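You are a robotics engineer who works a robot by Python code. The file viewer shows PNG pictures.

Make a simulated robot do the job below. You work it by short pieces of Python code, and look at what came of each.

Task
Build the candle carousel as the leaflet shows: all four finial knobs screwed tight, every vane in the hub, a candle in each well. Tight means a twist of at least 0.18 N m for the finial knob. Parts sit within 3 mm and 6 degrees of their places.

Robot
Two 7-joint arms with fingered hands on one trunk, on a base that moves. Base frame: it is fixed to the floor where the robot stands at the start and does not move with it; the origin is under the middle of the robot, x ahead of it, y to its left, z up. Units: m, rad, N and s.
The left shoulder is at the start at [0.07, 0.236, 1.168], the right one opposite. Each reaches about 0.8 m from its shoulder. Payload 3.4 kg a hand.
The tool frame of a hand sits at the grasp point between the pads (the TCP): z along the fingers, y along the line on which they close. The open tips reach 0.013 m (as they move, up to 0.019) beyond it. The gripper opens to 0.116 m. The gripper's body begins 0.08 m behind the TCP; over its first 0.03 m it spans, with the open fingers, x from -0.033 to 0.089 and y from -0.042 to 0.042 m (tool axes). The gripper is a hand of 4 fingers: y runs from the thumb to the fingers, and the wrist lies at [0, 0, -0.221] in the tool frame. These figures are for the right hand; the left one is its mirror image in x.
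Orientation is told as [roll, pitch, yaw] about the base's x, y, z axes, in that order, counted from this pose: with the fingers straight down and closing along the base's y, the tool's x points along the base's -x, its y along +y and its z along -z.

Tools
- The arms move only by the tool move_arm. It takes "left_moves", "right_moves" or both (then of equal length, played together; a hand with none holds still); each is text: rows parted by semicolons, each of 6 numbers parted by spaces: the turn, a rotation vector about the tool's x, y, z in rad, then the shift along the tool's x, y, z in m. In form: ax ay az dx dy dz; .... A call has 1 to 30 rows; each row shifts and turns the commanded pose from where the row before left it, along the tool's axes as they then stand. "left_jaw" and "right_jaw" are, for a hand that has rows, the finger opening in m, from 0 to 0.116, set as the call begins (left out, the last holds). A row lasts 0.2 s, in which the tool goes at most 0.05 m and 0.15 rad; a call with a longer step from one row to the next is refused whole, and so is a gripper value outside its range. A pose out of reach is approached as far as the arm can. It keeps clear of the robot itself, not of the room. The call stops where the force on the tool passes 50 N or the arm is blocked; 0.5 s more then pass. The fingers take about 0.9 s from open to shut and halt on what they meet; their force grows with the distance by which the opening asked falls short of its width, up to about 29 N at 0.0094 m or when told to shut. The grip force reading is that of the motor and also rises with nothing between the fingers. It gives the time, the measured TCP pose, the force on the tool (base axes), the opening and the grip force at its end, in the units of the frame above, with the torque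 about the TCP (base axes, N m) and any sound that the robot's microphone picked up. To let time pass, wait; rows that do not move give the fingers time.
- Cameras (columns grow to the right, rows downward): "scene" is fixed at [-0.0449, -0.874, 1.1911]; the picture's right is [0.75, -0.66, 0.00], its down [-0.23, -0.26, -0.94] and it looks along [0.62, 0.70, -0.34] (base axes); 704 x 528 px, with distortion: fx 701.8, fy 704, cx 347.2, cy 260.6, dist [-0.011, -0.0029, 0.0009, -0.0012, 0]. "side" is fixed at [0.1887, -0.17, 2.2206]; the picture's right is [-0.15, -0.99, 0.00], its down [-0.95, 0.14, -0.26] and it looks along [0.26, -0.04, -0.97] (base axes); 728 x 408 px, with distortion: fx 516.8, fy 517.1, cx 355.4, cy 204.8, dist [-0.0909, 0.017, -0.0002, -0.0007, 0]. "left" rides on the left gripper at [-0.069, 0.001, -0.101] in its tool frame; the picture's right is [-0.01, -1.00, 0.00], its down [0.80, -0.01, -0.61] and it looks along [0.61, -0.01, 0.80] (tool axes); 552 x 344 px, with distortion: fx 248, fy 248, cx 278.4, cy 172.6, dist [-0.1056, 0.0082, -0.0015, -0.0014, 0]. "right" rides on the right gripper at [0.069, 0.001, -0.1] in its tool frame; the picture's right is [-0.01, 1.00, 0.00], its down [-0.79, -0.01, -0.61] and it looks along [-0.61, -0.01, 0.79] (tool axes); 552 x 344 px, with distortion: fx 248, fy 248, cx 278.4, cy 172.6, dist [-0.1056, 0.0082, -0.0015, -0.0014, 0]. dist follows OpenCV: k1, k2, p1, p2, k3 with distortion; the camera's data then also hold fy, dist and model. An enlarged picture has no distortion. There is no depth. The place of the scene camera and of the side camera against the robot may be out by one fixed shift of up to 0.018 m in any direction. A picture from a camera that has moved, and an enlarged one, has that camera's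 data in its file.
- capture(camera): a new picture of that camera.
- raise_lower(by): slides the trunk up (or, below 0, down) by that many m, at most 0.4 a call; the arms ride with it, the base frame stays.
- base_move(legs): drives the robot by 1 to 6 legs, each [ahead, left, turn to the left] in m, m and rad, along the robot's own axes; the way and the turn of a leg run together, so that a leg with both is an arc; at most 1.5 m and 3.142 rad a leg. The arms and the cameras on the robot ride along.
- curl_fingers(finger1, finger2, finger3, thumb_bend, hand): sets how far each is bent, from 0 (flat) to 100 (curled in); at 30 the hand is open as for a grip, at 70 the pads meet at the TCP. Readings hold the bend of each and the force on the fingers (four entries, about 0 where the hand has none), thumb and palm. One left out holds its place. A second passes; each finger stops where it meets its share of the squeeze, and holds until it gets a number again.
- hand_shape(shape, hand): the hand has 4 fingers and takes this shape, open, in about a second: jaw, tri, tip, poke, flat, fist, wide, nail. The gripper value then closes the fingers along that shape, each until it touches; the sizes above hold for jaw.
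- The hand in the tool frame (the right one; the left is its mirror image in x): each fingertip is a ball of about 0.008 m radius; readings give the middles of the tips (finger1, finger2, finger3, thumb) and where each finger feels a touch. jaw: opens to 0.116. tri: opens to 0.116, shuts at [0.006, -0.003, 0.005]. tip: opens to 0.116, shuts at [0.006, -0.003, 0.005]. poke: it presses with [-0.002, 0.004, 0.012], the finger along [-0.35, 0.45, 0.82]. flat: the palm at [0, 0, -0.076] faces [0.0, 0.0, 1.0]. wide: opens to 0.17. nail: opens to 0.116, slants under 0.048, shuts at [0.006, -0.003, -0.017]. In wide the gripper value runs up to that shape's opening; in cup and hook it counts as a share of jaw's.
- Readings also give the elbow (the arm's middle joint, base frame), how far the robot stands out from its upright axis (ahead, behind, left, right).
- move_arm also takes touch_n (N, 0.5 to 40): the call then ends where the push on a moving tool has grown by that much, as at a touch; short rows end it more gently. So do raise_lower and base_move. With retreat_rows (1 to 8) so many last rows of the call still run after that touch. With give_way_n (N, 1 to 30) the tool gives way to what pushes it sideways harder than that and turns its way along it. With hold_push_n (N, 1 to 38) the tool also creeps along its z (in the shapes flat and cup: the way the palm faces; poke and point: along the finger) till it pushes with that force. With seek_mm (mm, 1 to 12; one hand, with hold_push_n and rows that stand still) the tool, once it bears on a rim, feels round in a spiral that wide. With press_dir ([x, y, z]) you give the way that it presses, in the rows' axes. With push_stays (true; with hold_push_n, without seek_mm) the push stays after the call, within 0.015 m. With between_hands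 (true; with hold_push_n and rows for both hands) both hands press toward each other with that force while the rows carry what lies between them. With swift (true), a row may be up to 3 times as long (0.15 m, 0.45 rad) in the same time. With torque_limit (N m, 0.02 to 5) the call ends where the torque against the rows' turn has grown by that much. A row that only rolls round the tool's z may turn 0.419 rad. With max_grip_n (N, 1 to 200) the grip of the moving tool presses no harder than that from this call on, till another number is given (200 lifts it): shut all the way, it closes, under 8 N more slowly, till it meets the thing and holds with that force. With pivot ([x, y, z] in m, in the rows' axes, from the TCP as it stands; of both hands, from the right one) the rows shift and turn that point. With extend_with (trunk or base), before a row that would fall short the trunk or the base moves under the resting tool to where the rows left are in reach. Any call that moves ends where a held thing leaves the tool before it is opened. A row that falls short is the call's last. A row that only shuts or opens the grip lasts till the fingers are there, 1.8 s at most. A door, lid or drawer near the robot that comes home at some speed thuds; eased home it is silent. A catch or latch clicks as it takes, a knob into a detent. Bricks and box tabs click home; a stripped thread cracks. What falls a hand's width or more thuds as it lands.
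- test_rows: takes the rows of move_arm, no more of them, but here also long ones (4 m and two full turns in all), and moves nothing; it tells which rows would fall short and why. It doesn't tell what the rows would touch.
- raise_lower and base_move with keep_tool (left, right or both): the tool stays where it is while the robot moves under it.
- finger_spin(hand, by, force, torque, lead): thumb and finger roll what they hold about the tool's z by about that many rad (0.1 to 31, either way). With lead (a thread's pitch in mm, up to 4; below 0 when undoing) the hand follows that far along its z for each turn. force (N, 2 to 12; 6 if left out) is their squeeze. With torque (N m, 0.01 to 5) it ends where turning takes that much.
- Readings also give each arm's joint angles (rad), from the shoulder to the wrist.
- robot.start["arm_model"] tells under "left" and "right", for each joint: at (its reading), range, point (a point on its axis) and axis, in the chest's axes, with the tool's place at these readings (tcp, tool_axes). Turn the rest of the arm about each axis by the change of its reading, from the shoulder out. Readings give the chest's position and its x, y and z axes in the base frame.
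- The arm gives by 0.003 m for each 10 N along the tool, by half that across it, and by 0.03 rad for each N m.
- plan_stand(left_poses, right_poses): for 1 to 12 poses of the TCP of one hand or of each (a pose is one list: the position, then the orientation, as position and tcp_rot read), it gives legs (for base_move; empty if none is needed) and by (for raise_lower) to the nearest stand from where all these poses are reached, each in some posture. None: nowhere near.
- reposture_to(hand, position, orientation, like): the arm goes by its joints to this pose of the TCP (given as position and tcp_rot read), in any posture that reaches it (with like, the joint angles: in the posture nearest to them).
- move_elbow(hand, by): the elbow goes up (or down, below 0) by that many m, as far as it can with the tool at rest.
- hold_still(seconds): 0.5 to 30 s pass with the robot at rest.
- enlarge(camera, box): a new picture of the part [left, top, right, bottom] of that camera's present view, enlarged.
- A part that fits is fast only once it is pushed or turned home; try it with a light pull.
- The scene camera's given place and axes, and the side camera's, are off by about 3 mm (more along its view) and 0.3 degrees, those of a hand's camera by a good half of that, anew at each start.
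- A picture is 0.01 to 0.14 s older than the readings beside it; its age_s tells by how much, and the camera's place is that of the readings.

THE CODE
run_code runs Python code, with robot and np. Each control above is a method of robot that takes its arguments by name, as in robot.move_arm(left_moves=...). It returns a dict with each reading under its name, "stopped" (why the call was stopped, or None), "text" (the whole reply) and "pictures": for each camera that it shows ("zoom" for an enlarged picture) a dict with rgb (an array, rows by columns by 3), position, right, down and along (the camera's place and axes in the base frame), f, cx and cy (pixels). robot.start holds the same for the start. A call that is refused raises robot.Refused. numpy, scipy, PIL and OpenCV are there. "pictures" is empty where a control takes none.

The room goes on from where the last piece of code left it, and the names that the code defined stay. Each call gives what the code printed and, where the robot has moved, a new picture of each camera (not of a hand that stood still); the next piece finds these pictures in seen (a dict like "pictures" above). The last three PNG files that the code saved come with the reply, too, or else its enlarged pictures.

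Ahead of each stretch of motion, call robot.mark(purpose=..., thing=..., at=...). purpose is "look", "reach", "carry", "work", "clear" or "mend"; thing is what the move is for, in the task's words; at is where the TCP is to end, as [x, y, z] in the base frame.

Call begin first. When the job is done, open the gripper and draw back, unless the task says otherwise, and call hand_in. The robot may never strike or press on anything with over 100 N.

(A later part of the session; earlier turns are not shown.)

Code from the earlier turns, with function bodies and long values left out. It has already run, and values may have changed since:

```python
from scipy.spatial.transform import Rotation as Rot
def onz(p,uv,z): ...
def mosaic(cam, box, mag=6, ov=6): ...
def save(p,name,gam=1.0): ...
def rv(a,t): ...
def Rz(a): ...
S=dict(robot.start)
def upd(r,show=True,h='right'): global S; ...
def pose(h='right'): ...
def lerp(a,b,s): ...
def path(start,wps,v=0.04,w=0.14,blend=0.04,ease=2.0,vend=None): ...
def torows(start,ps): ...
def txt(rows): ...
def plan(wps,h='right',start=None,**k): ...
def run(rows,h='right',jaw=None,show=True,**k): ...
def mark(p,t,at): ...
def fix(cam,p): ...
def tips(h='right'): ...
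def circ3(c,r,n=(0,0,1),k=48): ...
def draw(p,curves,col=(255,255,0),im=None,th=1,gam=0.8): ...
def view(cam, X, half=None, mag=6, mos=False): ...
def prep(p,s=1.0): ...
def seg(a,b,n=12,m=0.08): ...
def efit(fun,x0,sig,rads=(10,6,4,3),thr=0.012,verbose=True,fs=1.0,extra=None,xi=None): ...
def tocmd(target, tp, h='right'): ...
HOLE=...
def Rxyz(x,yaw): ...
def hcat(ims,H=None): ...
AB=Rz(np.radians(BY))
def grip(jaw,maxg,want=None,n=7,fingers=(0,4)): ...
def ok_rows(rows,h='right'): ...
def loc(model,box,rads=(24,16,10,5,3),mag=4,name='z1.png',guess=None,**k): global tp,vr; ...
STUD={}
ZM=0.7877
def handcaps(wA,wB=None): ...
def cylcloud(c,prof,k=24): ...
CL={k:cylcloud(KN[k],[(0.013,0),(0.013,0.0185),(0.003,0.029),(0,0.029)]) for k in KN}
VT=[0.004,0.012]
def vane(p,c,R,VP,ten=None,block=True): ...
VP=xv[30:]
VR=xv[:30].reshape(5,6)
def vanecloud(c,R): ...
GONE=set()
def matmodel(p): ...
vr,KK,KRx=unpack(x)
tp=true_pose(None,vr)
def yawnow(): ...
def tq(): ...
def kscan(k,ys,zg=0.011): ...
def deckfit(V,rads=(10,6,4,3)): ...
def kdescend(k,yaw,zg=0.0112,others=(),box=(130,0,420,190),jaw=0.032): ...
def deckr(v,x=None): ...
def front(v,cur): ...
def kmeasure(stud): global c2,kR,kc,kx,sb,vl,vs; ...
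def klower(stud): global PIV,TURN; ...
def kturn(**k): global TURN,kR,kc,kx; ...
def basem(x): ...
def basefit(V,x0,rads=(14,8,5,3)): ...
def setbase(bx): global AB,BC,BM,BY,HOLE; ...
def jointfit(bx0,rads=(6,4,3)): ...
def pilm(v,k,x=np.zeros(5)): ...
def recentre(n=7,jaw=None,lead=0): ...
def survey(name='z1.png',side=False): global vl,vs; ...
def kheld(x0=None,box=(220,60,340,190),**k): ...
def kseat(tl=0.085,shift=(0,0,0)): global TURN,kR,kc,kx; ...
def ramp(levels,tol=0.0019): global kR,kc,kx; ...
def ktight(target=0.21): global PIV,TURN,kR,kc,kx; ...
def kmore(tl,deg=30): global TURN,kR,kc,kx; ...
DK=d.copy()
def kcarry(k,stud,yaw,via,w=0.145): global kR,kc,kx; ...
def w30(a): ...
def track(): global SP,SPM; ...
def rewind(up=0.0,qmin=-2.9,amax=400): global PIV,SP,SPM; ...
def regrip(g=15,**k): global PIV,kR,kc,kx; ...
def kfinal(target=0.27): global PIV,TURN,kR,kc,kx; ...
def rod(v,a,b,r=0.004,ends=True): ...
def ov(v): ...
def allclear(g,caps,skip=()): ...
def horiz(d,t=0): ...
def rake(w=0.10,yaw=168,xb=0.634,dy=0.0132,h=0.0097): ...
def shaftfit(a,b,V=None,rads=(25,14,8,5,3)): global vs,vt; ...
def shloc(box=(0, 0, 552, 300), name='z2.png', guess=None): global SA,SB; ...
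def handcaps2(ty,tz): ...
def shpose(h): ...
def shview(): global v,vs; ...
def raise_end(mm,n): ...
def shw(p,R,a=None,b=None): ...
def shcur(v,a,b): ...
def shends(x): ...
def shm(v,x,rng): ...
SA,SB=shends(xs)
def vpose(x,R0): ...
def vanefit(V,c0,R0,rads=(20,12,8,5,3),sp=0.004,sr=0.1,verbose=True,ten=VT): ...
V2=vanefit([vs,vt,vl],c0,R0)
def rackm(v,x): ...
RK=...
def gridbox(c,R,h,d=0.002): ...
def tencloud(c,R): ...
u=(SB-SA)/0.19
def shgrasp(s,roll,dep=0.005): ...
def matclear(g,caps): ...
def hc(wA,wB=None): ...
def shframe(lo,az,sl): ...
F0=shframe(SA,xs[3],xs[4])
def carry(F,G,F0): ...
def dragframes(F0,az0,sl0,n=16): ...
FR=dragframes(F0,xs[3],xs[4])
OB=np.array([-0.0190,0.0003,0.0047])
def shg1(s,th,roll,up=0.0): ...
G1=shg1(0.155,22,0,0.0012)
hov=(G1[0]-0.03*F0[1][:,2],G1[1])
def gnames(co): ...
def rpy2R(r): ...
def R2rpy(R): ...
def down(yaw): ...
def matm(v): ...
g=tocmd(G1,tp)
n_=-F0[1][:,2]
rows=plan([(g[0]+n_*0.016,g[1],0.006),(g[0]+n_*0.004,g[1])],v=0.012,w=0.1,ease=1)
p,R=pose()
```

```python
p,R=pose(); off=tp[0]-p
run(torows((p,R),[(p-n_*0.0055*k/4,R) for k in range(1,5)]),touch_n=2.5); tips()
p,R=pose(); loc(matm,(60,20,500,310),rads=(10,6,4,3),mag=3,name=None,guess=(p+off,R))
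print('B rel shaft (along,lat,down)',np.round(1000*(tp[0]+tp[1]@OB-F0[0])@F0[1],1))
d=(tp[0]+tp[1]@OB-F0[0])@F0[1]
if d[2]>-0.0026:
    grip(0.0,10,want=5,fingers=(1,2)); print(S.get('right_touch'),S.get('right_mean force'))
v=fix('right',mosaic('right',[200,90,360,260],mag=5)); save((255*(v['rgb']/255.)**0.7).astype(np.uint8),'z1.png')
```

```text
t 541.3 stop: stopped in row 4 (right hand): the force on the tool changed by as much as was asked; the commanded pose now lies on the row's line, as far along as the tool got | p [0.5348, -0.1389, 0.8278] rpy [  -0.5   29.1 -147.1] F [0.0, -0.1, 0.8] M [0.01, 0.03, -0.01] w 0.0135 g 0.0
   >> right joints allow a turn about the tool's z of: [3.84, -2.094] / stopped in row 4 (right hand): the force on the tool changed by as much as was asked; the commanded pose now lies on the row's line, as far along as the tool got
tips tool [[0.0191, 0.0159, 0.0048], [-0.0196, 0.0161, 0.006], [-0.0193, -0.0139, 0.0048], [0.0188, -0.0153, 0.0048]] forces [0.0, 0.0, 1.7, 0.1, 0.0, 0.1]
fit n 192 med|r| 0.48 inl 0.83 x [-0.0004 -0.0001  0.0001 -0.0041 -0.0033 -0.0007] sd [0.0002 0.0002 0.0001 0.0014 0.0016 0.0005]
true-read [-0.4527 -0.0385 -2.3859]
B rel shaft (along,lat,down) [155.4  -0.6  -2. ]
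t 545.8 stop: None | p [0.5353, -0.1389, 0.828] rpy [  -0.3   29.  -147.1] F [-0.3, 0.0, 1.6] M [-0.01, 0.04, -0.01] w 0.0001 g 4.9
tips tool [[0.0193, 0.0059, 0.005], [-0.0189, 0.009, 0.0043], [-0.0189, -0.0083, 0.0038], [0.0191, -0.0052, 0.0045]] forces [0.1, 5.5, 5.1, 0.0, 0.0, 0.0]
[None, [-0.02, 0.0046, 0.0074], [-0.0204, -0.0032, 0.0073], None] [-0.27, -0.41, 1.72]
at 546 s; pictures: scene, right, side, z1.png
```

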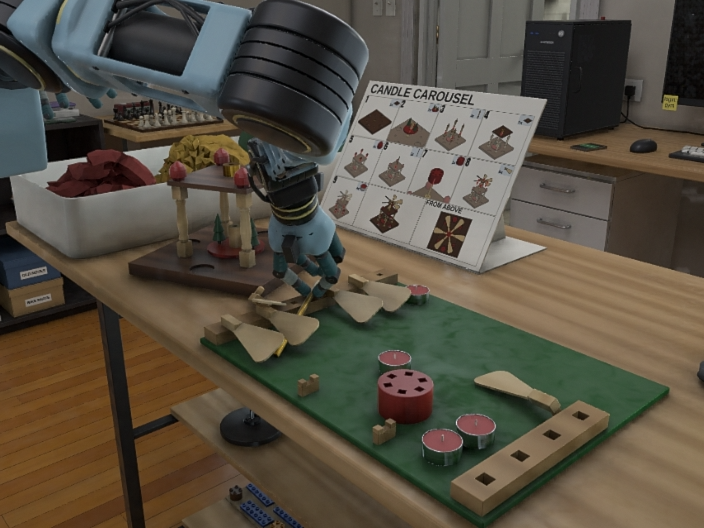

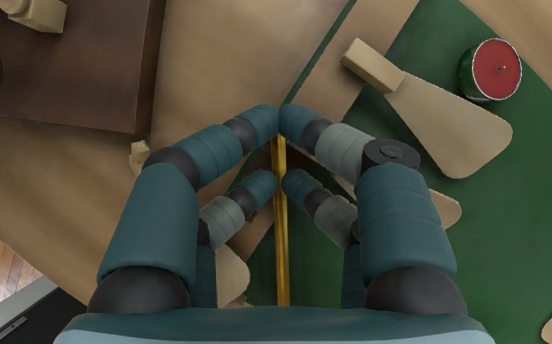

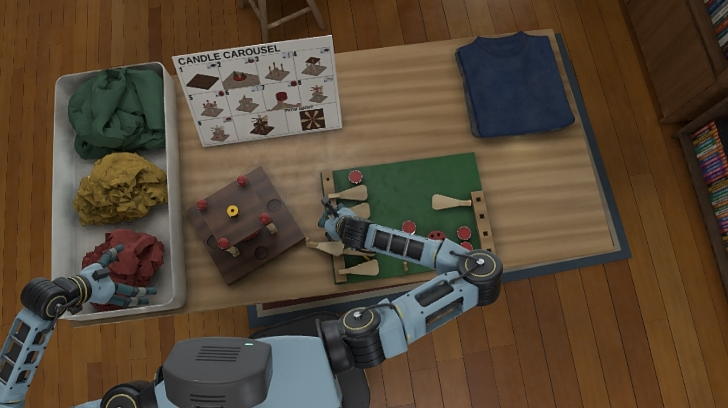

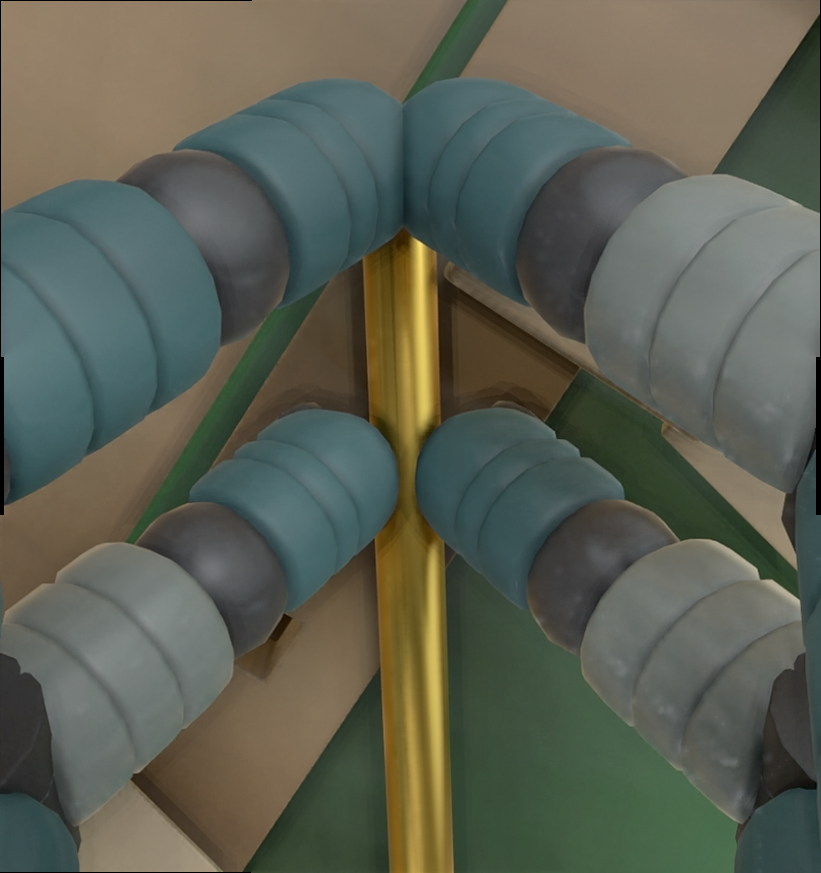

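```python
p,R=pose(); Gc=(p,R)   # commanded frame; offsets to the true frame are under 3 mm
def tr(F): 
    g=carry(F,tp,F0); return (g[0]+(p-tp[0]),g[1]@tp[1].T@R)
DR=[tr(F) for F in FR]
mark('mend','shaft',DR[-1][0])
ps=[lerp((p,R),DR[0],0.4)]+DR[:3]
run(torows((p,R),ps)+[np.zeros(6)]*2); tips(); print(S.get('right_touch'),S.get('right_mean force'))
v=fix('right',mosaic('right',[200,90,360,260],mag=4)); vs=view('scene',np.array([0.48,-0.17,0.81]),half=(70,55)); 
save(hcat([(255*(q['rgb']/255.)**0.7).astype(np.uint8) for q in (v,draw and vs)],680),'z1.png')
```

```text
t 547.2 stop: None | p [0.5352, -0.1249, 0.843] rpy [  -0.3   34.4 -141.8] F [1.0, -0.8, 0.5] M [0.0, -0.03, -0.02] w 0.0001 g 9.7
   >> right joints allow a turn about the tool's z of: [4.014, -1.92]
tips tool [[0.0193, 0.0055, 0.004], [-0.0189, 0.0039, 0.0037], [-0.0187, -0.0042, 0.0029], [0.0182, -0.0048, 0.0042]] forces [0.1, 0.0, 0.0, 0.1, 0.1, 0.0]
None [0.0, 0.03, 0.22]
at 547 s; pictures: scene, right, side, z1.png
```

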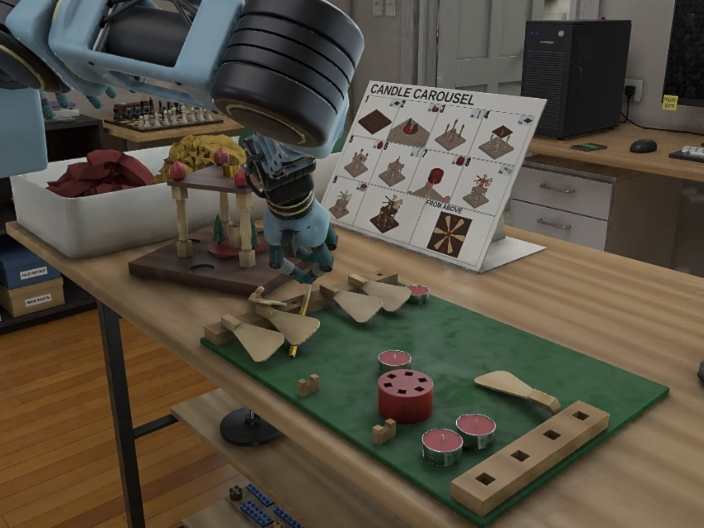

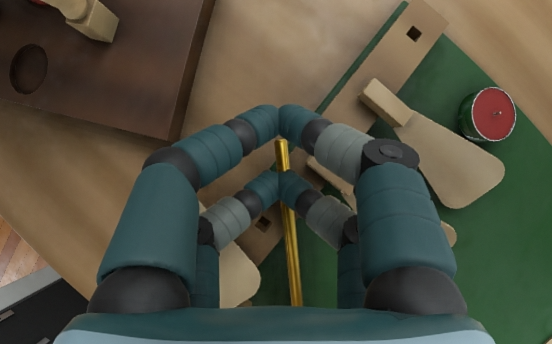

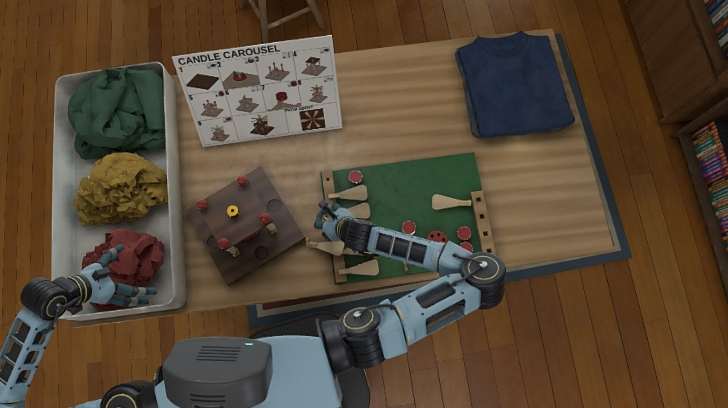

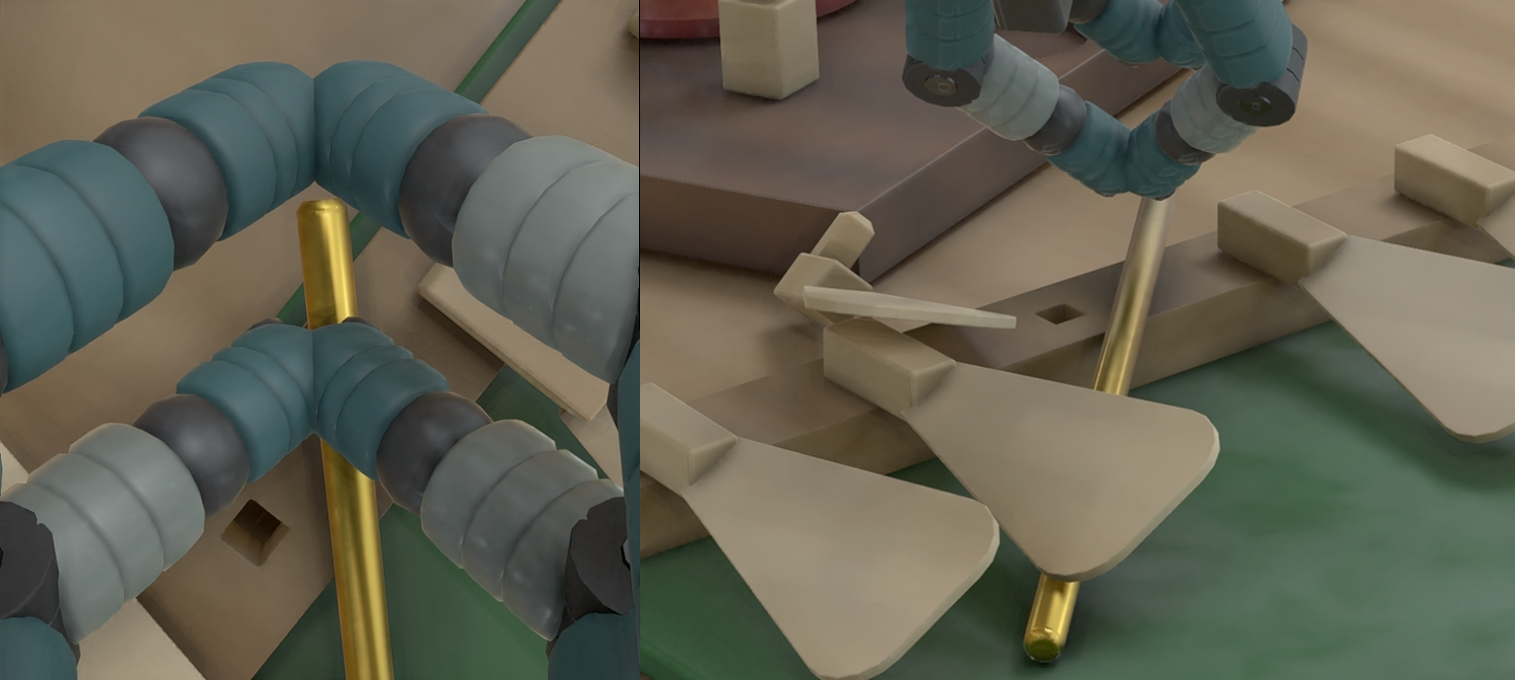

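```python
upd(robot.hold_still(seconds=0.5),False)
p,R=pose(); loc(matm,(60,20,500,310),rads=(16,10,6,4,3),mag=3,name=None,guess=(p+off,R)); off=tp[0]-p
vs=view('scene',np.array([0.48,-0.17,0.81]),half=(70,55)); prep(vs)
vt=view('side',np.array([0.48,-0.17,0.81]),half=(45,45)); prep(vt)
print(vs['rgb'].shape)
sc=vs['rgb'].shape[0]/680
e0=np.ravel(onz(vs,((1043-640)*sc,645*sc),ZM+0.004)); print(e0)
x0_=np.r_[e0+0.19*np.array([np.cos(0.76)*0.99,np.sin(0.76)*0.99,0.13]),0.76,0.13]
a,b=shends(x0_)
save(hcat([draw(q,front(q,shcur(q,a+(b-a)*(0.4 if q is vr else 0),b)),gam=0.7) for q in (vs,vr)],600),'z1.png')
```

```text
fit n 195 med|r| 0.32 inl 0.89 x [ 0.0005  0.      0.0013 -0.0013  0.0011  0.0007] sd [0.0002 0.0003 0.0001 0.0014 0.001  0.0006]
true-read [-0.1108  0.3469 -1.1109]
(657, 846, 3)
[ 0.4097 -0.2488  0.7917]
at 548 s; pictures: scene, side, z1.png
```

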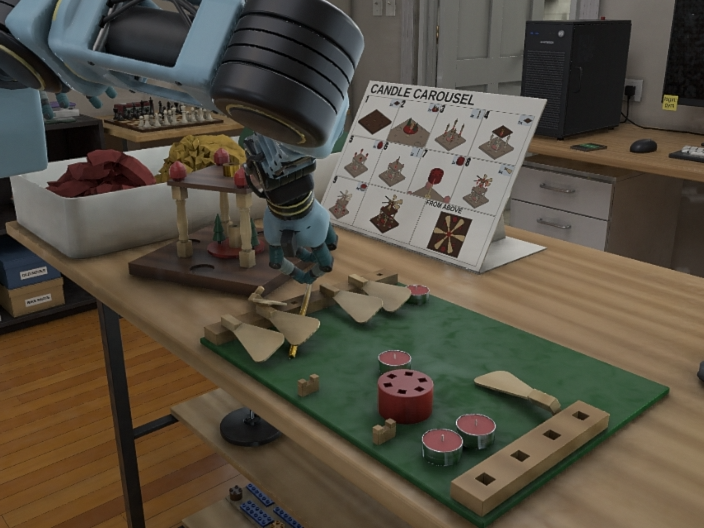

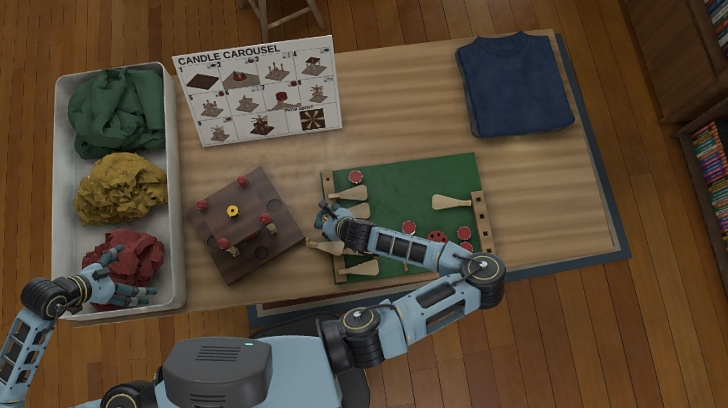

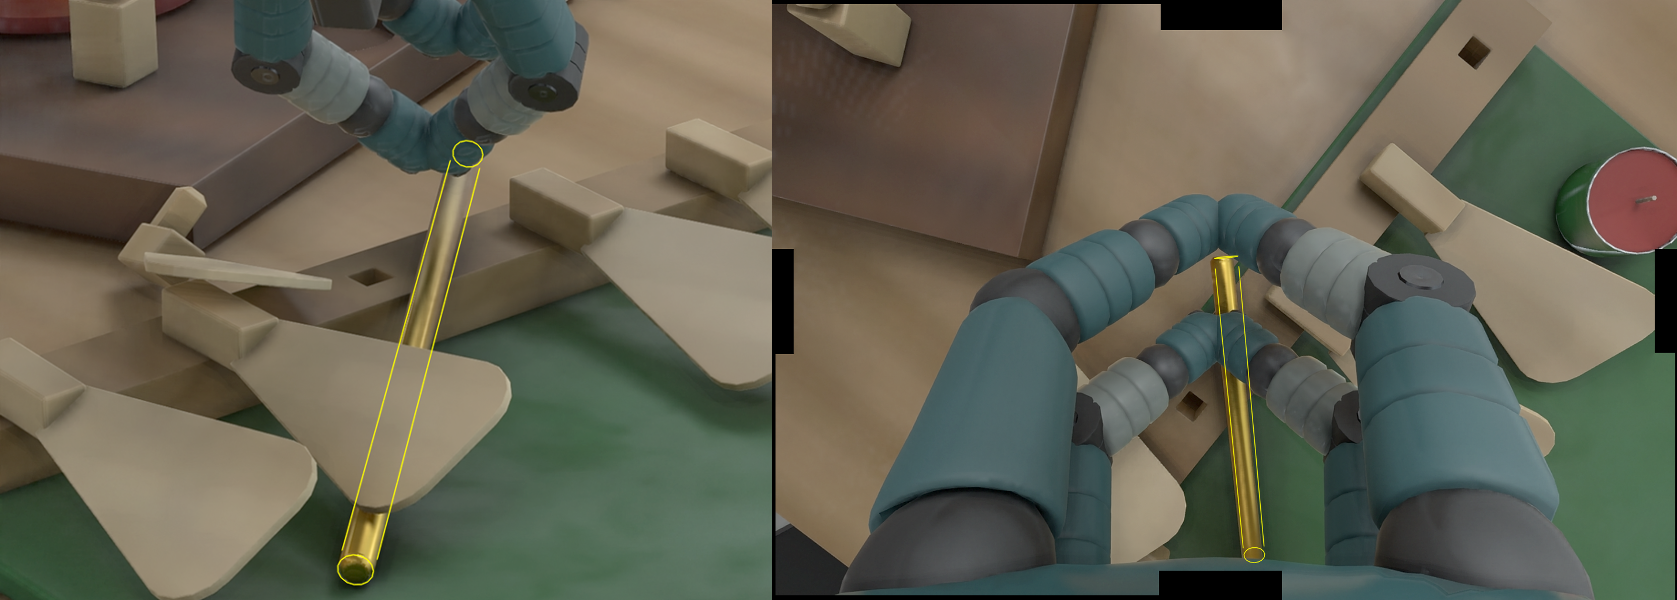

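```python
def shfit(obs,x0_,extra=None,rads=(10,6,4,3)):
    def F(x):
        out=[]
        for v,rng,ends in obs:
            cur=shm(v,x,rng); a,b=shends(x); uu=(b-a)/0.19
            for e in ends:
                c_=(a if e==0 else b); y=np.cross(uu,c_-v['position']); y/=np.linalg.norm(y); cur.append(seg(c_-0.0018*y,c_+0.0018*y,4,0.0))
            out.append((v,cur))
        return out
    return efit(F,x0_,[0.002,0.002,0.002,0.03,0.02],rads=rads,extra=extra)
xs=shfit([(vs,[(0.003,0.018),(0.10,0.165)],[]),(vr,[(0.08,0.12),(0.165,0.186)],[1])],x0_,extra=lambda x:[(shends(x)[0][2]-ZM-0.0036)/0.0005])
SA,SB=shends(xs); u=(SB-SA)/0.19; F0=shframe(SA,xs[3],xs[4]); print(SA,SB,np.degrees(xs[3:]),'edge at s',(-0.1578-SA[1])/u[1], 'height there',SA[2]+u[2]*(-0.1578-SA[1])/u[1]-RK[2])
x=efit(lambda x:[(vs,vane(vs,x[:3],Rxyz(x[3:],-90.4),VP))],VR[1],[0.0005]*3+[0.03]*3,rads=(8,5,3),verbose=False); print(np.round(1000*(x-VR[1])[:3],1),np.round(np.degrees((x-VR[1])[3:]),1)); VR[1]=x; CL['v1']=vanecloud(VR[1,:3],Rxyz(VR[1,3:],-90.4))
def hc(wA,wB=None):
    c=handcaps(wA,wB); return [(a,b,0.0087 if abs(r-0.0085)<1e-6 else r) for a,b,r in c]
print('two pairs')
for s in np.arange(0.105,0.166,0.01):
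    print(round(s,3),[(roll,)+allclear(shgrasp(s,roll),hc(0.010))[0] for roll in(-10,0,10,20,30)])
print('pair B')
for s in np.arange(0.15,0.186,0.005):
    print(round(s,3),[(roll,)+allclear(shg1(s,22,roll),hc(0.012))[0] for roll in(-20,-10,0,10,20,30)])
save(hcat([draw(q,front(q,shcur(q,SA+u*(0.07 if q is vr else 0),SB)),gam=0.7) for q in (vs,vr)],600),'z1.png')
```

```text
fit n 111 med|r| 0.26 inl 0.91 x [ 0.5447 -0.1181  0.8143  0.7678  0.1235] sd [0.0001 0.0002 0.0005 0.0009 0.0036]
[ 0.4091 -0.2491  0.7909] [ 0.5447 -0.1181  0.8143] [43.991   7.0784] edge at s 0.1324715382782693 height there 0.0038721143696017757
[0.1 0.1 0.2] [0.3 1.1 1.9]
two pairs
0.105 [(-10, 'v1', -8.6), (0, 'rack', -5.8), (10, 'rack', -3.5), (20, 'rack', -1.4), (30, 'v1', 0.2)]
0.115 [(-10, 'w2', -8.9), (0, 'w2', -6.6), (10, 'rack', -2.4), (20, 'rack', -1.4), (30, 'rack', -2.2)]
0.125 [(-10, 'w2', -8.7), (0, 'w2', -8.4), (10, 'rack', -5.4), (20, 'rack', -7.7), (30, 'rack', -7.7)]
0.135 [(-10, 'rack', -7.2), (0, 'rack', -5.8), (10, 'rack', -4.4), (20, 'rack', -6.4), (30, 'v3', -9.1)]
0.145 [(-10, 'rack', -7.5), (0, 'rack', -5.5), (10, 'v3', -5.9), (20, 'v3', -7.8), (30, 'v3', -8.0)]
0.155 [(-10, 'v3', -7.3), (0, 'v3', -7.7), (10, 'v3', -7.7), (20, 'v3', -8.2), (30, 'v3', -8.6)]
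0.165 [(-10, 'rack', -5.3), (0, 'v3', -4.2), (10, 'v3', -6.1), (20, 'v3', -7.7), (30, 'rack', -7.9)]
pair B
0.15 [(-20, 'rack', -7.4), (-10, 'rack', -5.3), (0, 'rack', -2.9), (10, 'rack', -5.1), (20, 'rack', -7.2), (30, 'rack', -8.4)]
0.155 [(-20, 'rack', -7.0), (-10, 'rack', -4.8), (0, 'rack', -2.3), (10, 'rack', -4.5), (20, 'rack', -6.6), (30, 'rack', -8.3)]
0.16 [(-20, 'rack', -6.4), (-10, 'rack', -4.1), (0, 'rack', -1.7), (10, 'rack', -4.0), (20, 'v3', -6.8), (30, 'v3', -8.6)]
0.165 [(-20, 'rack', -4.8), (-10, 'rack', -2.7), (0, 'v3', -2.9), (10, 'v3', -5.0), (20, 'v3', -8.5), (30, 'v3', -8.5)]
0.17 [(-20, 'v3', -4.1), (-10, 'v3', -4.7), (0, 'v3', -6.0), (10, 'v3', -7.9), (20, 'v3', -8.4), (30, 'v3', -9.1)]
0.175 [(-20, 'v3', -7.3), (-10, 'v3', -8.0), (0, 'v3', -8.3), (10, 'v3', -8.5), (20, 'v3', -7.9), (30, 'v3', -8.4)]
0.18 [(-20, 'v3', -4.2), (-10, 'v3', -6.2), (0, 'v3', -8.2), (10, 'v3', -7.8), (20, 'v3', -7.6), (30, 'v3', -8.7)]
0.185 [(-20, 'v3', -1.0), (-10, 'v3', -3.1), (0, 'v3', -5.5), (10, 'v3', -7.1), (20, 'v3', -7.9), (30, 'v3', -8.3)]
at 548 s; pictures: z1.png
```

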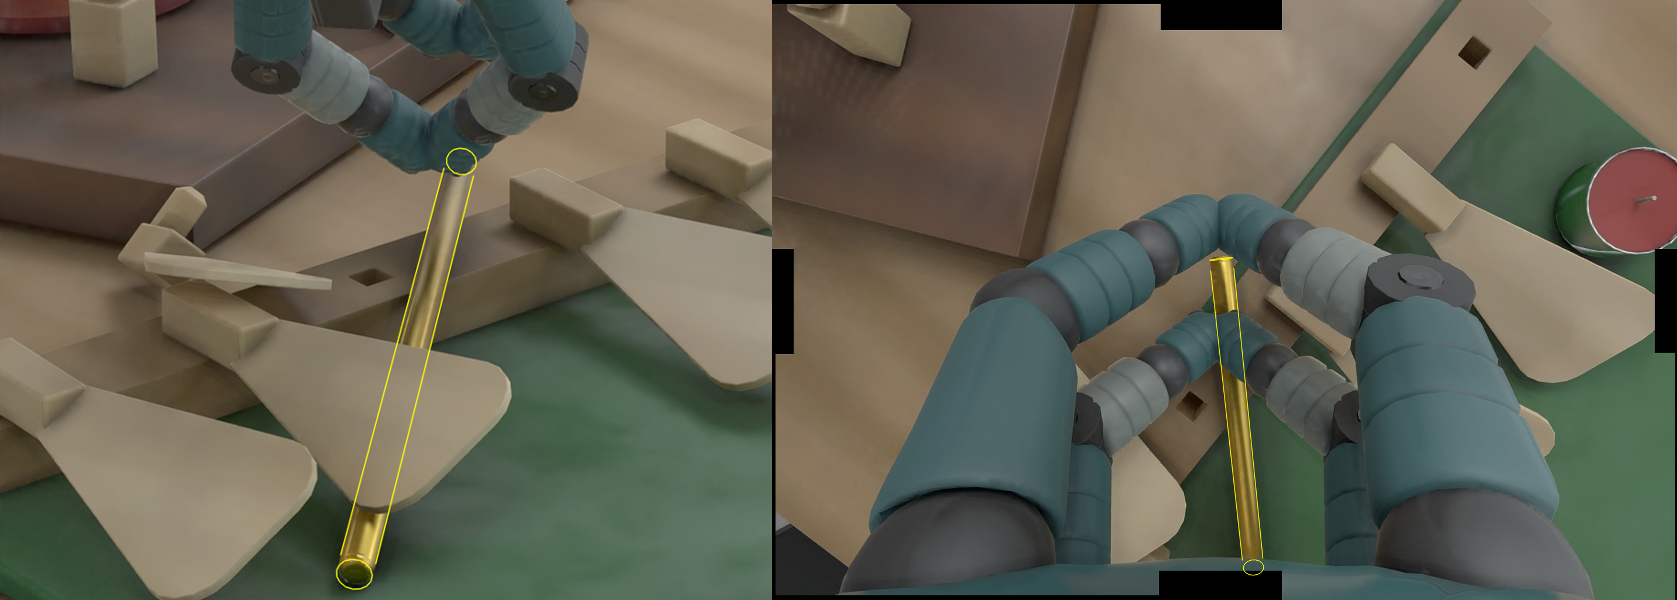

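```python
OB=np.array([-0.0189,0.0003,0.0040])
CL['deck']=gridbox(DK[:3]-[0,0,0.004],AB,[0.074,0.074,0.004],0.004)
CL['knobs']=np.vstack([cylcloud(np.r_[STUD[k][:2],0.9294],0.014,0.029) for k in 'ABCD']) if False else np.vstack([np.vstack([circ3(np.r_[STUD[k][:2],z],r,k=16) for z,r in((0.932,0.013),(0.938,0.014),(0.944,0.014),(0.95,0.011),(0.955,0.006),(0.9586,0.002))]) for k in 'ABCD'])
CL['pillars']=np.vstack([gridbox(np.r_[HOLE[k][:2],0.861],AB,[0.008,0.008,0.06],0.004) for k in 'ABCD'])
for th in (0,15):
  for s in (0.176,0.179,0.182):
    print(th,s,[(roll,)+allclear(shg1(s,th,roll),hc(0.014))[0] for roll in(-50,-45,-40,-35,-30,-25)])
g=shg1(0.18,10,-40); print(allclear(g,hc(0.014)), g[0]-0.221*g[1][:,2])
print(robot.test_rows(right_moves=txt(plan([(g[0]-0.03*g[1][:,2],g[1]),g])))['text'])
```

```text
0 0.176 [(-50, 'rack', -0.9), (-45, 'v3', -2.0), (-40, 'v3', -3.3), (-35, 'v3', -4.5), (-30, 'v3', -5.8), (-25, 'v3', -7.0)]
0 0.179 [(-50, 'v3', 0.0), (-45, 'v3', -1.1), (-40, 'v3', -2.2), (-35, 'v3', -3.2), (-30, 'v3', -4.1), (-25, 'v3', -4.8)]
0 0.182 [(-50, 'v3', 1.6), (-45, 'v3', 0.7), (-40, 'v3', -0.5), (-35, 'v3', -1.5), (-30, 'v3', -2.5), (-25, 'v3', -3.3)]
15 0.176 [(-50, 'v3', -0.7), (-45, 'v3', -2.0), (-40, 'v3', -3.2), (-35, 'v3', -4.5), (-30, 'v3', -5.7), (-25, 'v3', -6.9)]
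15 0.179 [(-50, 'v3', 0.1), (-45, 'v3', -1.0), (-40, 'v3', -2.0), (-35, 'v3', -3.0), (-30, 'v3', -3.9), (-25, 'v3', -4.8)]
15 0.182 [(-50, 'v3', 1.8), (-45, 'v3', 0.8), (-40, 'v3', -0.3), (-35, 'v3', -1.4), (-30, 'v3', -2.4), (-25, 'v3', -3.1)]
[('v3', -1.5), ('rack', 3.2), ('w2', 8.5)] [ 0.4072 -0.0497  0.9813]
every row is in reach
right fingertips at the last pose, as now bent (base frame): [[0.564, -0.099, 0.826], [0.539, -0.126, 0.816], [0.536, -0.122, 0.811], [0.559, -0.093, 0.819]]
at 548 s; pictures: scene, side
```

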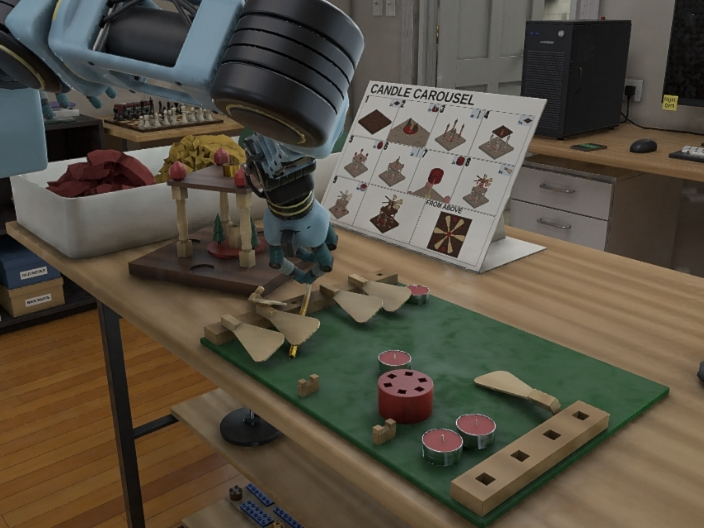

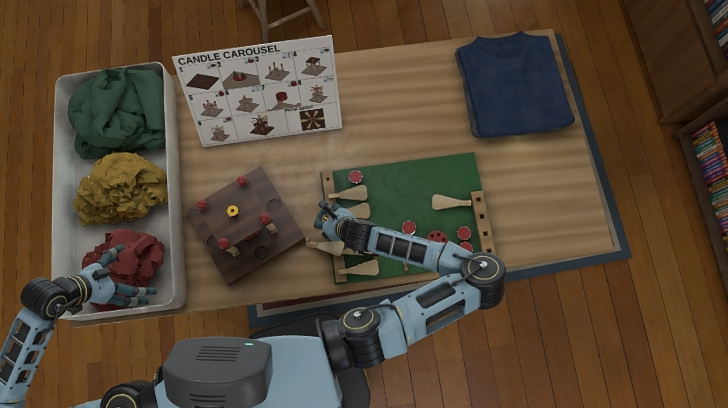

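```python
G1=shg1(0.182,0,-48,0.0)
print('grasp',allclear(G1,hc(0.015)),allclear(G1,hc(0.0,0.003)), 'wrist',G1[0]-0.221*G1[1][:,2])
pre=(G1[0]+u*0.004-G1[1][:,2]*0.016,G1[1]); print('pre',allclear(pre,hc(0.015)))
for t in (0.25,0.5,0.75): print(allclear(lerp(pre,G1,t),hc(0.015))[:2])
p,R=pose()
ps=path((p,R),[(p+[0.004,0.008,0.018],lerp((p,R),pre,0.25)[1],0.012),(pre[0]+[-0.002,0.003,0.012],pre[1],0.008),pre],v=0.02,w=0.14,ease=1)
CL['shaft']=np.vstack([circ3(SA+u*s,0.004,u,k=8) for s in np.linspace(0,0.19,64)]); GONE.discard('shaft')
for q in ps: print(np.round(q[0],3),allclear((q[0]+off,q[1]),hc(0.015))[:2])
print(robot.test_rows(right_moves=txt(torows((p,R),ps+[G1])))['text'])
SHC=[(np.array([0.002,0,0]),np.array([0.188,0,0]),0.004)]
for d in np.arange(0,0.11,0.01):
    lo=SA+d*np.array([np.cos(0.70),np.sin(0.70),0]); print(round(d,2),[(sl,)+allclear(shframe(lo,xs[3],np.radians(sl)),SHC,skip=('shaft',))[0] for sl in (8,10,13,16,20,25,30,40)])
```

```text
grasp [('v3', 1.4), ('base', 2.4), ('w2', 2.9)] [('rack', 0.7), ('v3', 1.5), ('pillars', 4.7)] wrist [ 0.4229 -0.0031  0.9648]
pre [('pillars', -7.4), ('deck', -7.4), ('w2', 0.4)]
[('pillars', -4.3), ('deck', -3.3)]
[('pillars', -1.4), ('deck', 0.7)]
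[('w2', 1.5), ('pillars', 1.6)]
[ 0.536 -0.123  0.848] [('v3', 10.0), ('shaft', 11.8)]
[ 0.538 -0.119  0.855] [('v3', 19.0), ('shaft', 19.9)]
[ 0.539 -0.115  0.857] [('shaft', 20.7), ('v3', 22.7)]
[ 0.54  -0.111  0.855] [('shaft', 19.5), ('v3', 24.1)]
[ 0.54  -0.107  0.852] [('shaft', 17.6), ('v3', 24.4)]
[ 0.541 -0.103  0.848] [('shaft', 15.9), ('knobs', 17.0)]
[ 0.541 -0.099  0.845] [('deck', -1.7), ('knobs', 0.7)]
[ 0.542 -0.096  0.838] [('deck', -14.5), ('pillars', -9.2)]
[ 0.544 -0.098  0.829] [('pillars', -7.8), ('deck', -6.6)]
every row is in reach
right fingertips at the last pose, as now bent (base frame): [[0.569, -0.1, 0.822], [0.541, -0.125, 0.816], [0.537, -0.12, 0.81], [0.565, -0.094, 0.814]]
0.0 [(8, 'v1', 0.0), (10, 'v1', -0.6), (13, 'v1', -1.5), (16, 'v1', -2.2), (20, 'v1', -3.4), (25, 'v1', -3.3), (30, 'v1', -3.5), (40, 'v1', -0.3)]
0.01 [(8, 'rack', 0.6), (10, 'v1', 1.2), (13, 'v1', 0.8), (16, 'v1', 0.3), (20, 'v1', -0.3), (25, 'v1', -3.5), (30, 'v1', -3.8), (40, 'v1', -3.6)]
0.02 [(8, 'rack', -0.6), (10, 'rack', 3.2), (13, 'v1', 3.3), (16, 'v1', 3.2), (20, 'v1', 3.1), (25, 'v1', -0.2), (30, 'v1', -3.9), (40, 'v1', -3.3)]
0.03 [(8, 'rack', -1.9), (10, 'rack', 1.7), (13, 'v1', 6.9), (16, 'v1', 6.8), (20, 'v1', 6.7), (25, 'v1', 4.0), (30, 'v1', 0.5), (40, 'v1', -3.8)]
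0.04 [(8, 'rack', -3.0), (10, 'rack', 0.1), (13, 'rack', 4.9), (16, 'rack', 9.5), (20, 'v1', 10.3), (25, 'v1', 8.1), (30, 'v1', 5.4), (40, 'v1', -0.1)]
0.05 [(8, 'rack', -3.8), (10, 'rack', -1.5), (13, 'rack', 2.8), (16, 'rack', 7.0), (20, 'rack', 12.4), (25, 'v1', 12.3), (30, 'v1', 10.2), (40, 'v1', 5.9)]
0.06 [(8, 'rack', -3.5), (10, 'rack', -2.9), (13, 'rack', 0.8), (16, 'rack', 4.6), (20, 'rack', 9.4), (25, 'rack', 15.0), (30, 'v1', 15.0), (40, 'v1', 11.8)]
0.07 [(8, 'rack', -3.7), (10, 'rack', -3.7), (13, 'rack', -1.2), (16, 'rack', 2.1), (20, 'rack', 6.4), (25, 'rack', 11.4), (30, 'rack', 16.0), (40, 'v1', 17.8)]
0.08 [(8, 'rack', -3.6), (10, 'rack', -3.4), (13, 'rack', -3.0), (16, 'rack', -0.3), (20, 'rack', 3.4), (25, 'rack', 7.8), (30, 'rack', 11.9), (40, 'rack', 18.8)]
0.09 [(8, 'rack', -3.6), (10, 'rack', -3.8), (13, 'rack', -3.9), (16, 'rack', -2.8), (20, 'rack', 0.4), (25, 'rack', 4.2), (30, 'rack', 7.7), (40, 'rack', 13.8)]
0.1 [(8, 'rack', -3.3), (10, 'rack', -3.6), (13, 'rack', -3.4), (16, 'rack', -3.3), (20, 'rack', -2.6), (25, 'rack', 0.6), (30, 'rack', 3.6), (40, 'rack', 8.8)]
at 548 s; pictures: scene, side
```

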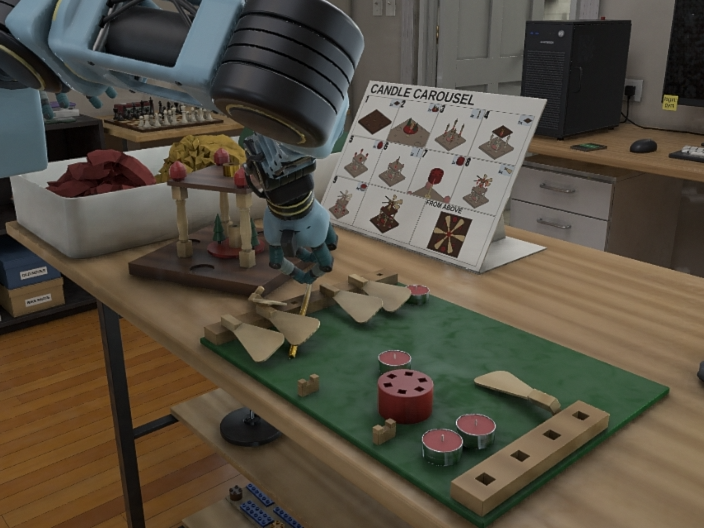

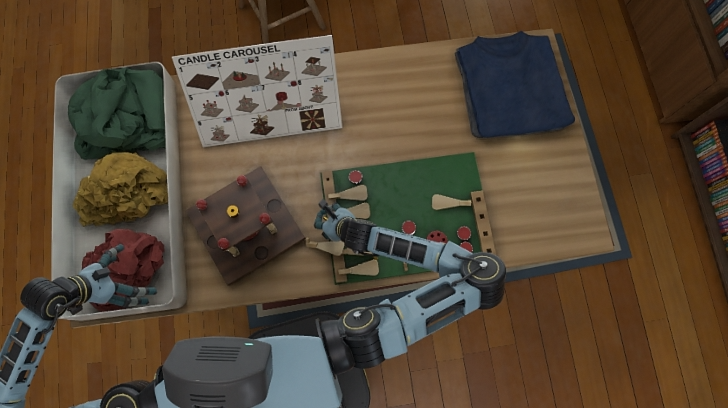

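```python
OA=np.array([0.0188,0.0003,0.0040])
def shg(s,th,roll,O):
    _,R=shgrasp(s,roll); R=rv(R[:,1],np.radians(th))@R
    return SA+u*s-R@O,R
for nm,O,ths in (('B',OB,(22,30)),('A',OA,(-22,))):
  for th in ths:
    for s in (0.10,0.105,0.11,0.115,0.12):
        print(nm,th,s,[(roll,)+min([allclear(shg(s,th,roll,O),hc(w),skip=('shaft',))[0] for w in (0.014,0.003)],key=lambda q:q[1]) for roll in(10,15,20,25,30,35)])
```

```text
B 22 0.1 [(10, 'w2', -3.2), (15, 'w2', -2.2), (20, 'w2', -1.2), (25, 'w2', -0.1), (30, 'w2', 1.0), (35, 'w2', 2.1)]
B 22 0.105 [(10, 'w2', -6.3), (15, 'w2', -5.1), (20, 'w2', -3.4), (25, 'w2', -1.8), (30, 'w2', -0.3), (35, 'w2', 0.7)]
B 22 0.11 [(10, 'w2', -7.3), (15, 'w2', -5.5), (20, 'w2', -3.7), (25, 'w2', -2.1), (30, 'w2', -0.6), (35, 'v3', 0.0)]
B 22 0.115 [(10, 'w2', -5.2), (15, 'rack', -3.7), (20, 'rack', -2.3), (25, 'rack', -1.2), (30, 'rack', -0.4), (35, 'v3', -1.4)]
B 22 0.12 [(10, 'rack', -5.2), (15, 'rack', -4.4), (20, 'rack', -3.5), (25, 'rack', -2.7), (30, 'v3', -3.5), (35, 'v3', -6.0)]
B 30 0.1 [(10, 'w2', -2.1), (15, 'w2', -1.7), (20, 'w2', -0.9), (25, 'w2', 0.0), (30, 'w2', 1.0), (35, 'w2', 2.0)]
B 30 0.105 [(10, 'w2', -6.0), (15, 'w2', -4.6), (20, 'w2', -3.4), (25, 'w2', -1.9), (30, 'w2', -0.4), (35, 'w2', 0.7)]
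B 30 0.11 [(10, 'w2', -7.3), (15, 'w2', -5.8), (20, 'w2', -4.1), (25, 'w2', -2.5), (30, 'w2', -0.9), (35, 'w2', 0.5)]
B 30 0.115 [(10, 'w2', -6.3), (15, 'w2', -4.5), (20, 'w2', -2.8), (25, 'w2', -1.2), (30, 'rack', -0.4), (35, 'rack', 0.4)]
B 30 0.12 [(10, 'rack', -5.2), (15, 'rack', -4.4), (20, 'rack', -3.5), (25, 'rack', -2.7), (30, 'rack', -1.8), (35, 'v3', -2.4)]
A -22 0.1 [(10, 'v1', -7.4), (15, 'v1', -8.3), (20, 'v1', -7.4), (25, 'v1', -7.3), (30, 'v1', -8.5), (35, 'v1', -7.2)]
A -22 0.105 [(10, 'v1', -7.8), (15, 'v1', -7.9), (20, 'v1', -8.5), (25, 'v1', -7.7), (30, 'v1', -8.1), (35, 'v1', -6.8)]
A -22 0.11 [(10, 'v1', -8.0), (15, 'v1', -7.8), (20, 'v1', -7.0), (25, 'v1', -6.0), (30, 'v1', -5.2), (35, 'v3', -5.2)]
A -22 0.115 [(10, 'rack', -5.0), (15, 'v1', -3.9), (20, 'v1', -2.8), (25, 'v1', -2.0), (30, 'v3', -2.4), (35, 'v3', -6.5)]
A -22 0.12 [(10, 'rack', -5.1), (15, 'rack', -4.3), (20, 'rack', -3.5), (25, 'rack', -2.7), (30, 'v3', -3.6), (35, 'v3', -7.9)]
at 548 s; pictures: none, as the robot has not moved
```

```python
def near(X,r=0.2): 
    P=np.vstack([c for n,c in CL.items() if n not in GONE and n!='shaft']); return P[np.linalg.norm(P-X,axis=1)<r]
from scipy.spatial import cKDTree
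KD=cKDTree(near(np.array([0.51,-0.15,0.85]),0.3))
def spheres(caps,st=0.002):
    P=[];Rr=[]
    for a,b,r in caps:
        n=max(2,int(np.linalg.norm(b-a)/max(st,r/4))+1); P.append(np.linspace(a,b,n)); Rr+= [r]*n
    return np.vstack(P),np.array(Rr)
def fastclear(g,sp):
    W=g[0]+sp[0]@g[1].T; return min((KD.query(W)[0]-sp[1]).min(),(W[:,2]-sp[1]).min()-ZM)
SPo,SPc=spheres(hc(0.014)),spheres(hc(0.003))
def shg(s,th,roll,O,rev=False):
    _,R=shgrasp(s,roll)
    if rev: R=R@np.diag([-1.,-1,1])
    R=rv(F0[1][:,1] if False else np.cross(R[:,2],u),np.radians(th))@R
    return SA+u*s-R@O,R
res_=[]
for nm,O in(('A',OA),('B',OB)):
  for rev in (False,True):
    inner=(nm=='B')!=rev   # this pair is the one nearer the low end
    for s in list(np.arange(0.08,0.13,0.005))+list(np.arange(0.16,0.184,0.003)):
        for th in ((0,)*int(s>0.17)+(22,35,50) if inner else (-22,-35)):
            for roll in range(-55,56,5):
                g=shg(s,th,roll,O,rev); res_.append((round(1000*min(fastclear(g,SPo),fastclear(g,SPc)),1),nm,rev,round(s,3),th,roll))
res_.sort(reverse=True)
for r in res_[:30]: print(r)
```

```text
(np.float64(0.6), 'A', True, np.float64(0.095), 22, 15)
(np.float64(0.5), 'B', False, np.float64(0.095), 22, 15)
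(np.float64(0.3), 'B', False, np.float64(0.181), 22, -45)
(np.float64(0.3), 'B', False, np.float64(0.095), 22, 20)
(np.float64(0.3), 'A', True, np.float64(0.181), 22, -45)
(np.float64(0.1), 'A', True, np.float64(0.181), 0, -45)
(np.float64(0.1), 'A', True, np.float64(0.095), 22, 20)
(np.float64(0.0), 'B', False, np.float64(0.181), 0, -45)
(np.float64(-0.1), 'B', False, np.float64(0.1), 35, 25)
(np.float64(-0.2), 'B', False, np.float64(0.181), 0, -50)
(np.float64(-0.2), 'B', False, np.float64(0.1), 50, 25)
(np.float64(-0.2), 'B', False, np.float64(0.1), 22, 25)
(np.float64(-0.2), 'A', True, np.float64(0.181), 22, -50)
(np.float64(-0.3), 'B', False, np.float64(0.181), 22, -50)
(np.float64(-0.3), 'A', True, np.float64(0.1), 50, 25)
(np.float64(-0.3), 'A', True, np.float64(0.1), 35, 20)
(np.float64(-0.4), 'B', False, np.float64(0.115), 35, 35)
(np.float64(-0.4), 'B', False, np.float64(0.115), 35, 30)
(np.float64(-0.4), 'B', False, np.float64(0.115), 22, 30)
(np.float64(-0.4), 'A', True, np.float64(0.115), 35, 30)
(np.float64(-0.4), 'A', True, np.float64(0.11), 22, 30)
(np.float64(-0.4), 'A', True, np.float64(0.1), 35, 25)
(np.float64(-0.5), 'B', False, np.float64(0.181), 35, -40)
(np.float64(-0.5), 'A', True, np.float64(0.181), 0, -50)
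(np.float64(-0.5), 'A', True, np.float64(0.115), 22, 30)
(np.float64(-0.5), 'A', True, np.float64(0.1), 22, 25)
(np.float64(-0.6), 'B', False, np.float64(0.11), 22, 30)
(np.float64(-0.6), 'B', False, np.float64(0.105), 35, 30)
(np.float64(-0.6), 'A', True, np.float64(0.181), 35, -40)
(np.float64(-0.7), 'B', False, np.float64(0.181), 22, -40)
at 548 s; pictures: none, as the robot has not moved
```

```python
n_=-F0[1][:,2]; lat=-F0[1][:,1]   # lat: toward +Y side
K0=shg(0.157,0,0,OB); K0=(K0[0]+n_*0.003+lat*0.002,K0[1])
K1=(K0[0]+u*0.021+lat*0.018+n_*0.0005,Rz(np.radians(2))@K0[1])
for t in np.linspace(0,1,6): print(allclear(lerp(K0,K1,t),hc(0.015),skip=('shaft',)))
p,R=pose(); tp_=tp
g0=tocmd(K0,tp); g1=tocmd(K1,tp)
ps=path((p,R),[(g0[0]+n_*0.016,lerp((p,R),g0,0.9)[1],0.006),(g0[0]+n_*0.009,g0[1])],v=0.012,w=0.14,ease=1)
for q in ps: print(np.round(q[0],3),allclear((q[0]+off,q[1]),hc(0.015))[:2])
if ok_rows(torows((p,R),ps+[g0,g1])):
    mark('mend','shaft',g1[0])
    run(torows((p,R),ps),jaw=0.015); tips()
    p,R=pose(); loc(matm,(60,20,500,310),rads=(16,10,6,4,3),mag=3,name=None,guess=(p+off,R)); off=tp[0]-p
    print('B rel shaft (along,lat,down)',np.round(1000*(tp[0]+tp[1]@OB-F0[0])@F0[1],1))
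    save(draw(vr,matm(vr)+shcur(vr,SA+u*0.1,SB))[100:900,300:1500],'z1.png')
```

```text
[('rack', 0.2), ('v3', 2.1), ('w2', 22.6)]
[('rack', 0.8), ('v3', 1.8), ('w2', 23.4)]
[('v3', 1.4), ('rack', 1.4), ('w2', 24.3)]
[('v3', 0.9), ('rack', 2.0), ('w2', 25.1)]
[('v3', 2.1), ('rack', 2.7), ('w2', 26.0)]
[('rack', 4.2), ('v3', 5.3), ('w2', 26.9)]
[ 0.535 -0.125  0.842] [('v3', 6.2), ('shaft', 7.3)]
[ 0.533 -0.126  0.84 ] [('v3', 7.5), ('shaft', 7.7)]
[ 0.532 -0.127  0.838] [('shaft', 8.1), ('v3', 8.7)]
[ 0.531 -0.128  0.835] [('shaft', 7.4), ('v3', 8.8)]
[ 0.532 -0.128  0.83 ] [('shaft', 4.7), ('v3', 6.6)]
t 550.0 stop: None | p [0.5326, -0.1269, 0.8282] rpy [   0.1    7.4 -135.7] F [0.5, -0.3, 0.5] M [-0.02, 0.02, -0.02] w 0.0136 g 0.0
   >> right joints allow a turn about the tool's z of: [4.363, -1.745]
tips tool [[0.0192, 0.0148, 0.0049], [-0.0199, 0.016, 0.0055], [-0.0187, -0.0154, 0.0051], [0.0191, -0.0147, 0.0051]] forces [0.0, 0.0, 0.0, 0.0, 0.1, 0.1]
fit n 286 med|r| 0.53 inl 0.82 x [-0.0011 -0.0016 -0.0009 -0.0033 -0.0026 -0.0014] sd [0.0001 0.0001 0.0001 0.0008 0.0008 0.0005]
true-read [-0.9913 -1.5044 -1.956 ]
B rel shaft (along,lat,down) [156.2  -1.3  -9.8]
at 550 s; pictures: scene, right, side, z1.png
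```

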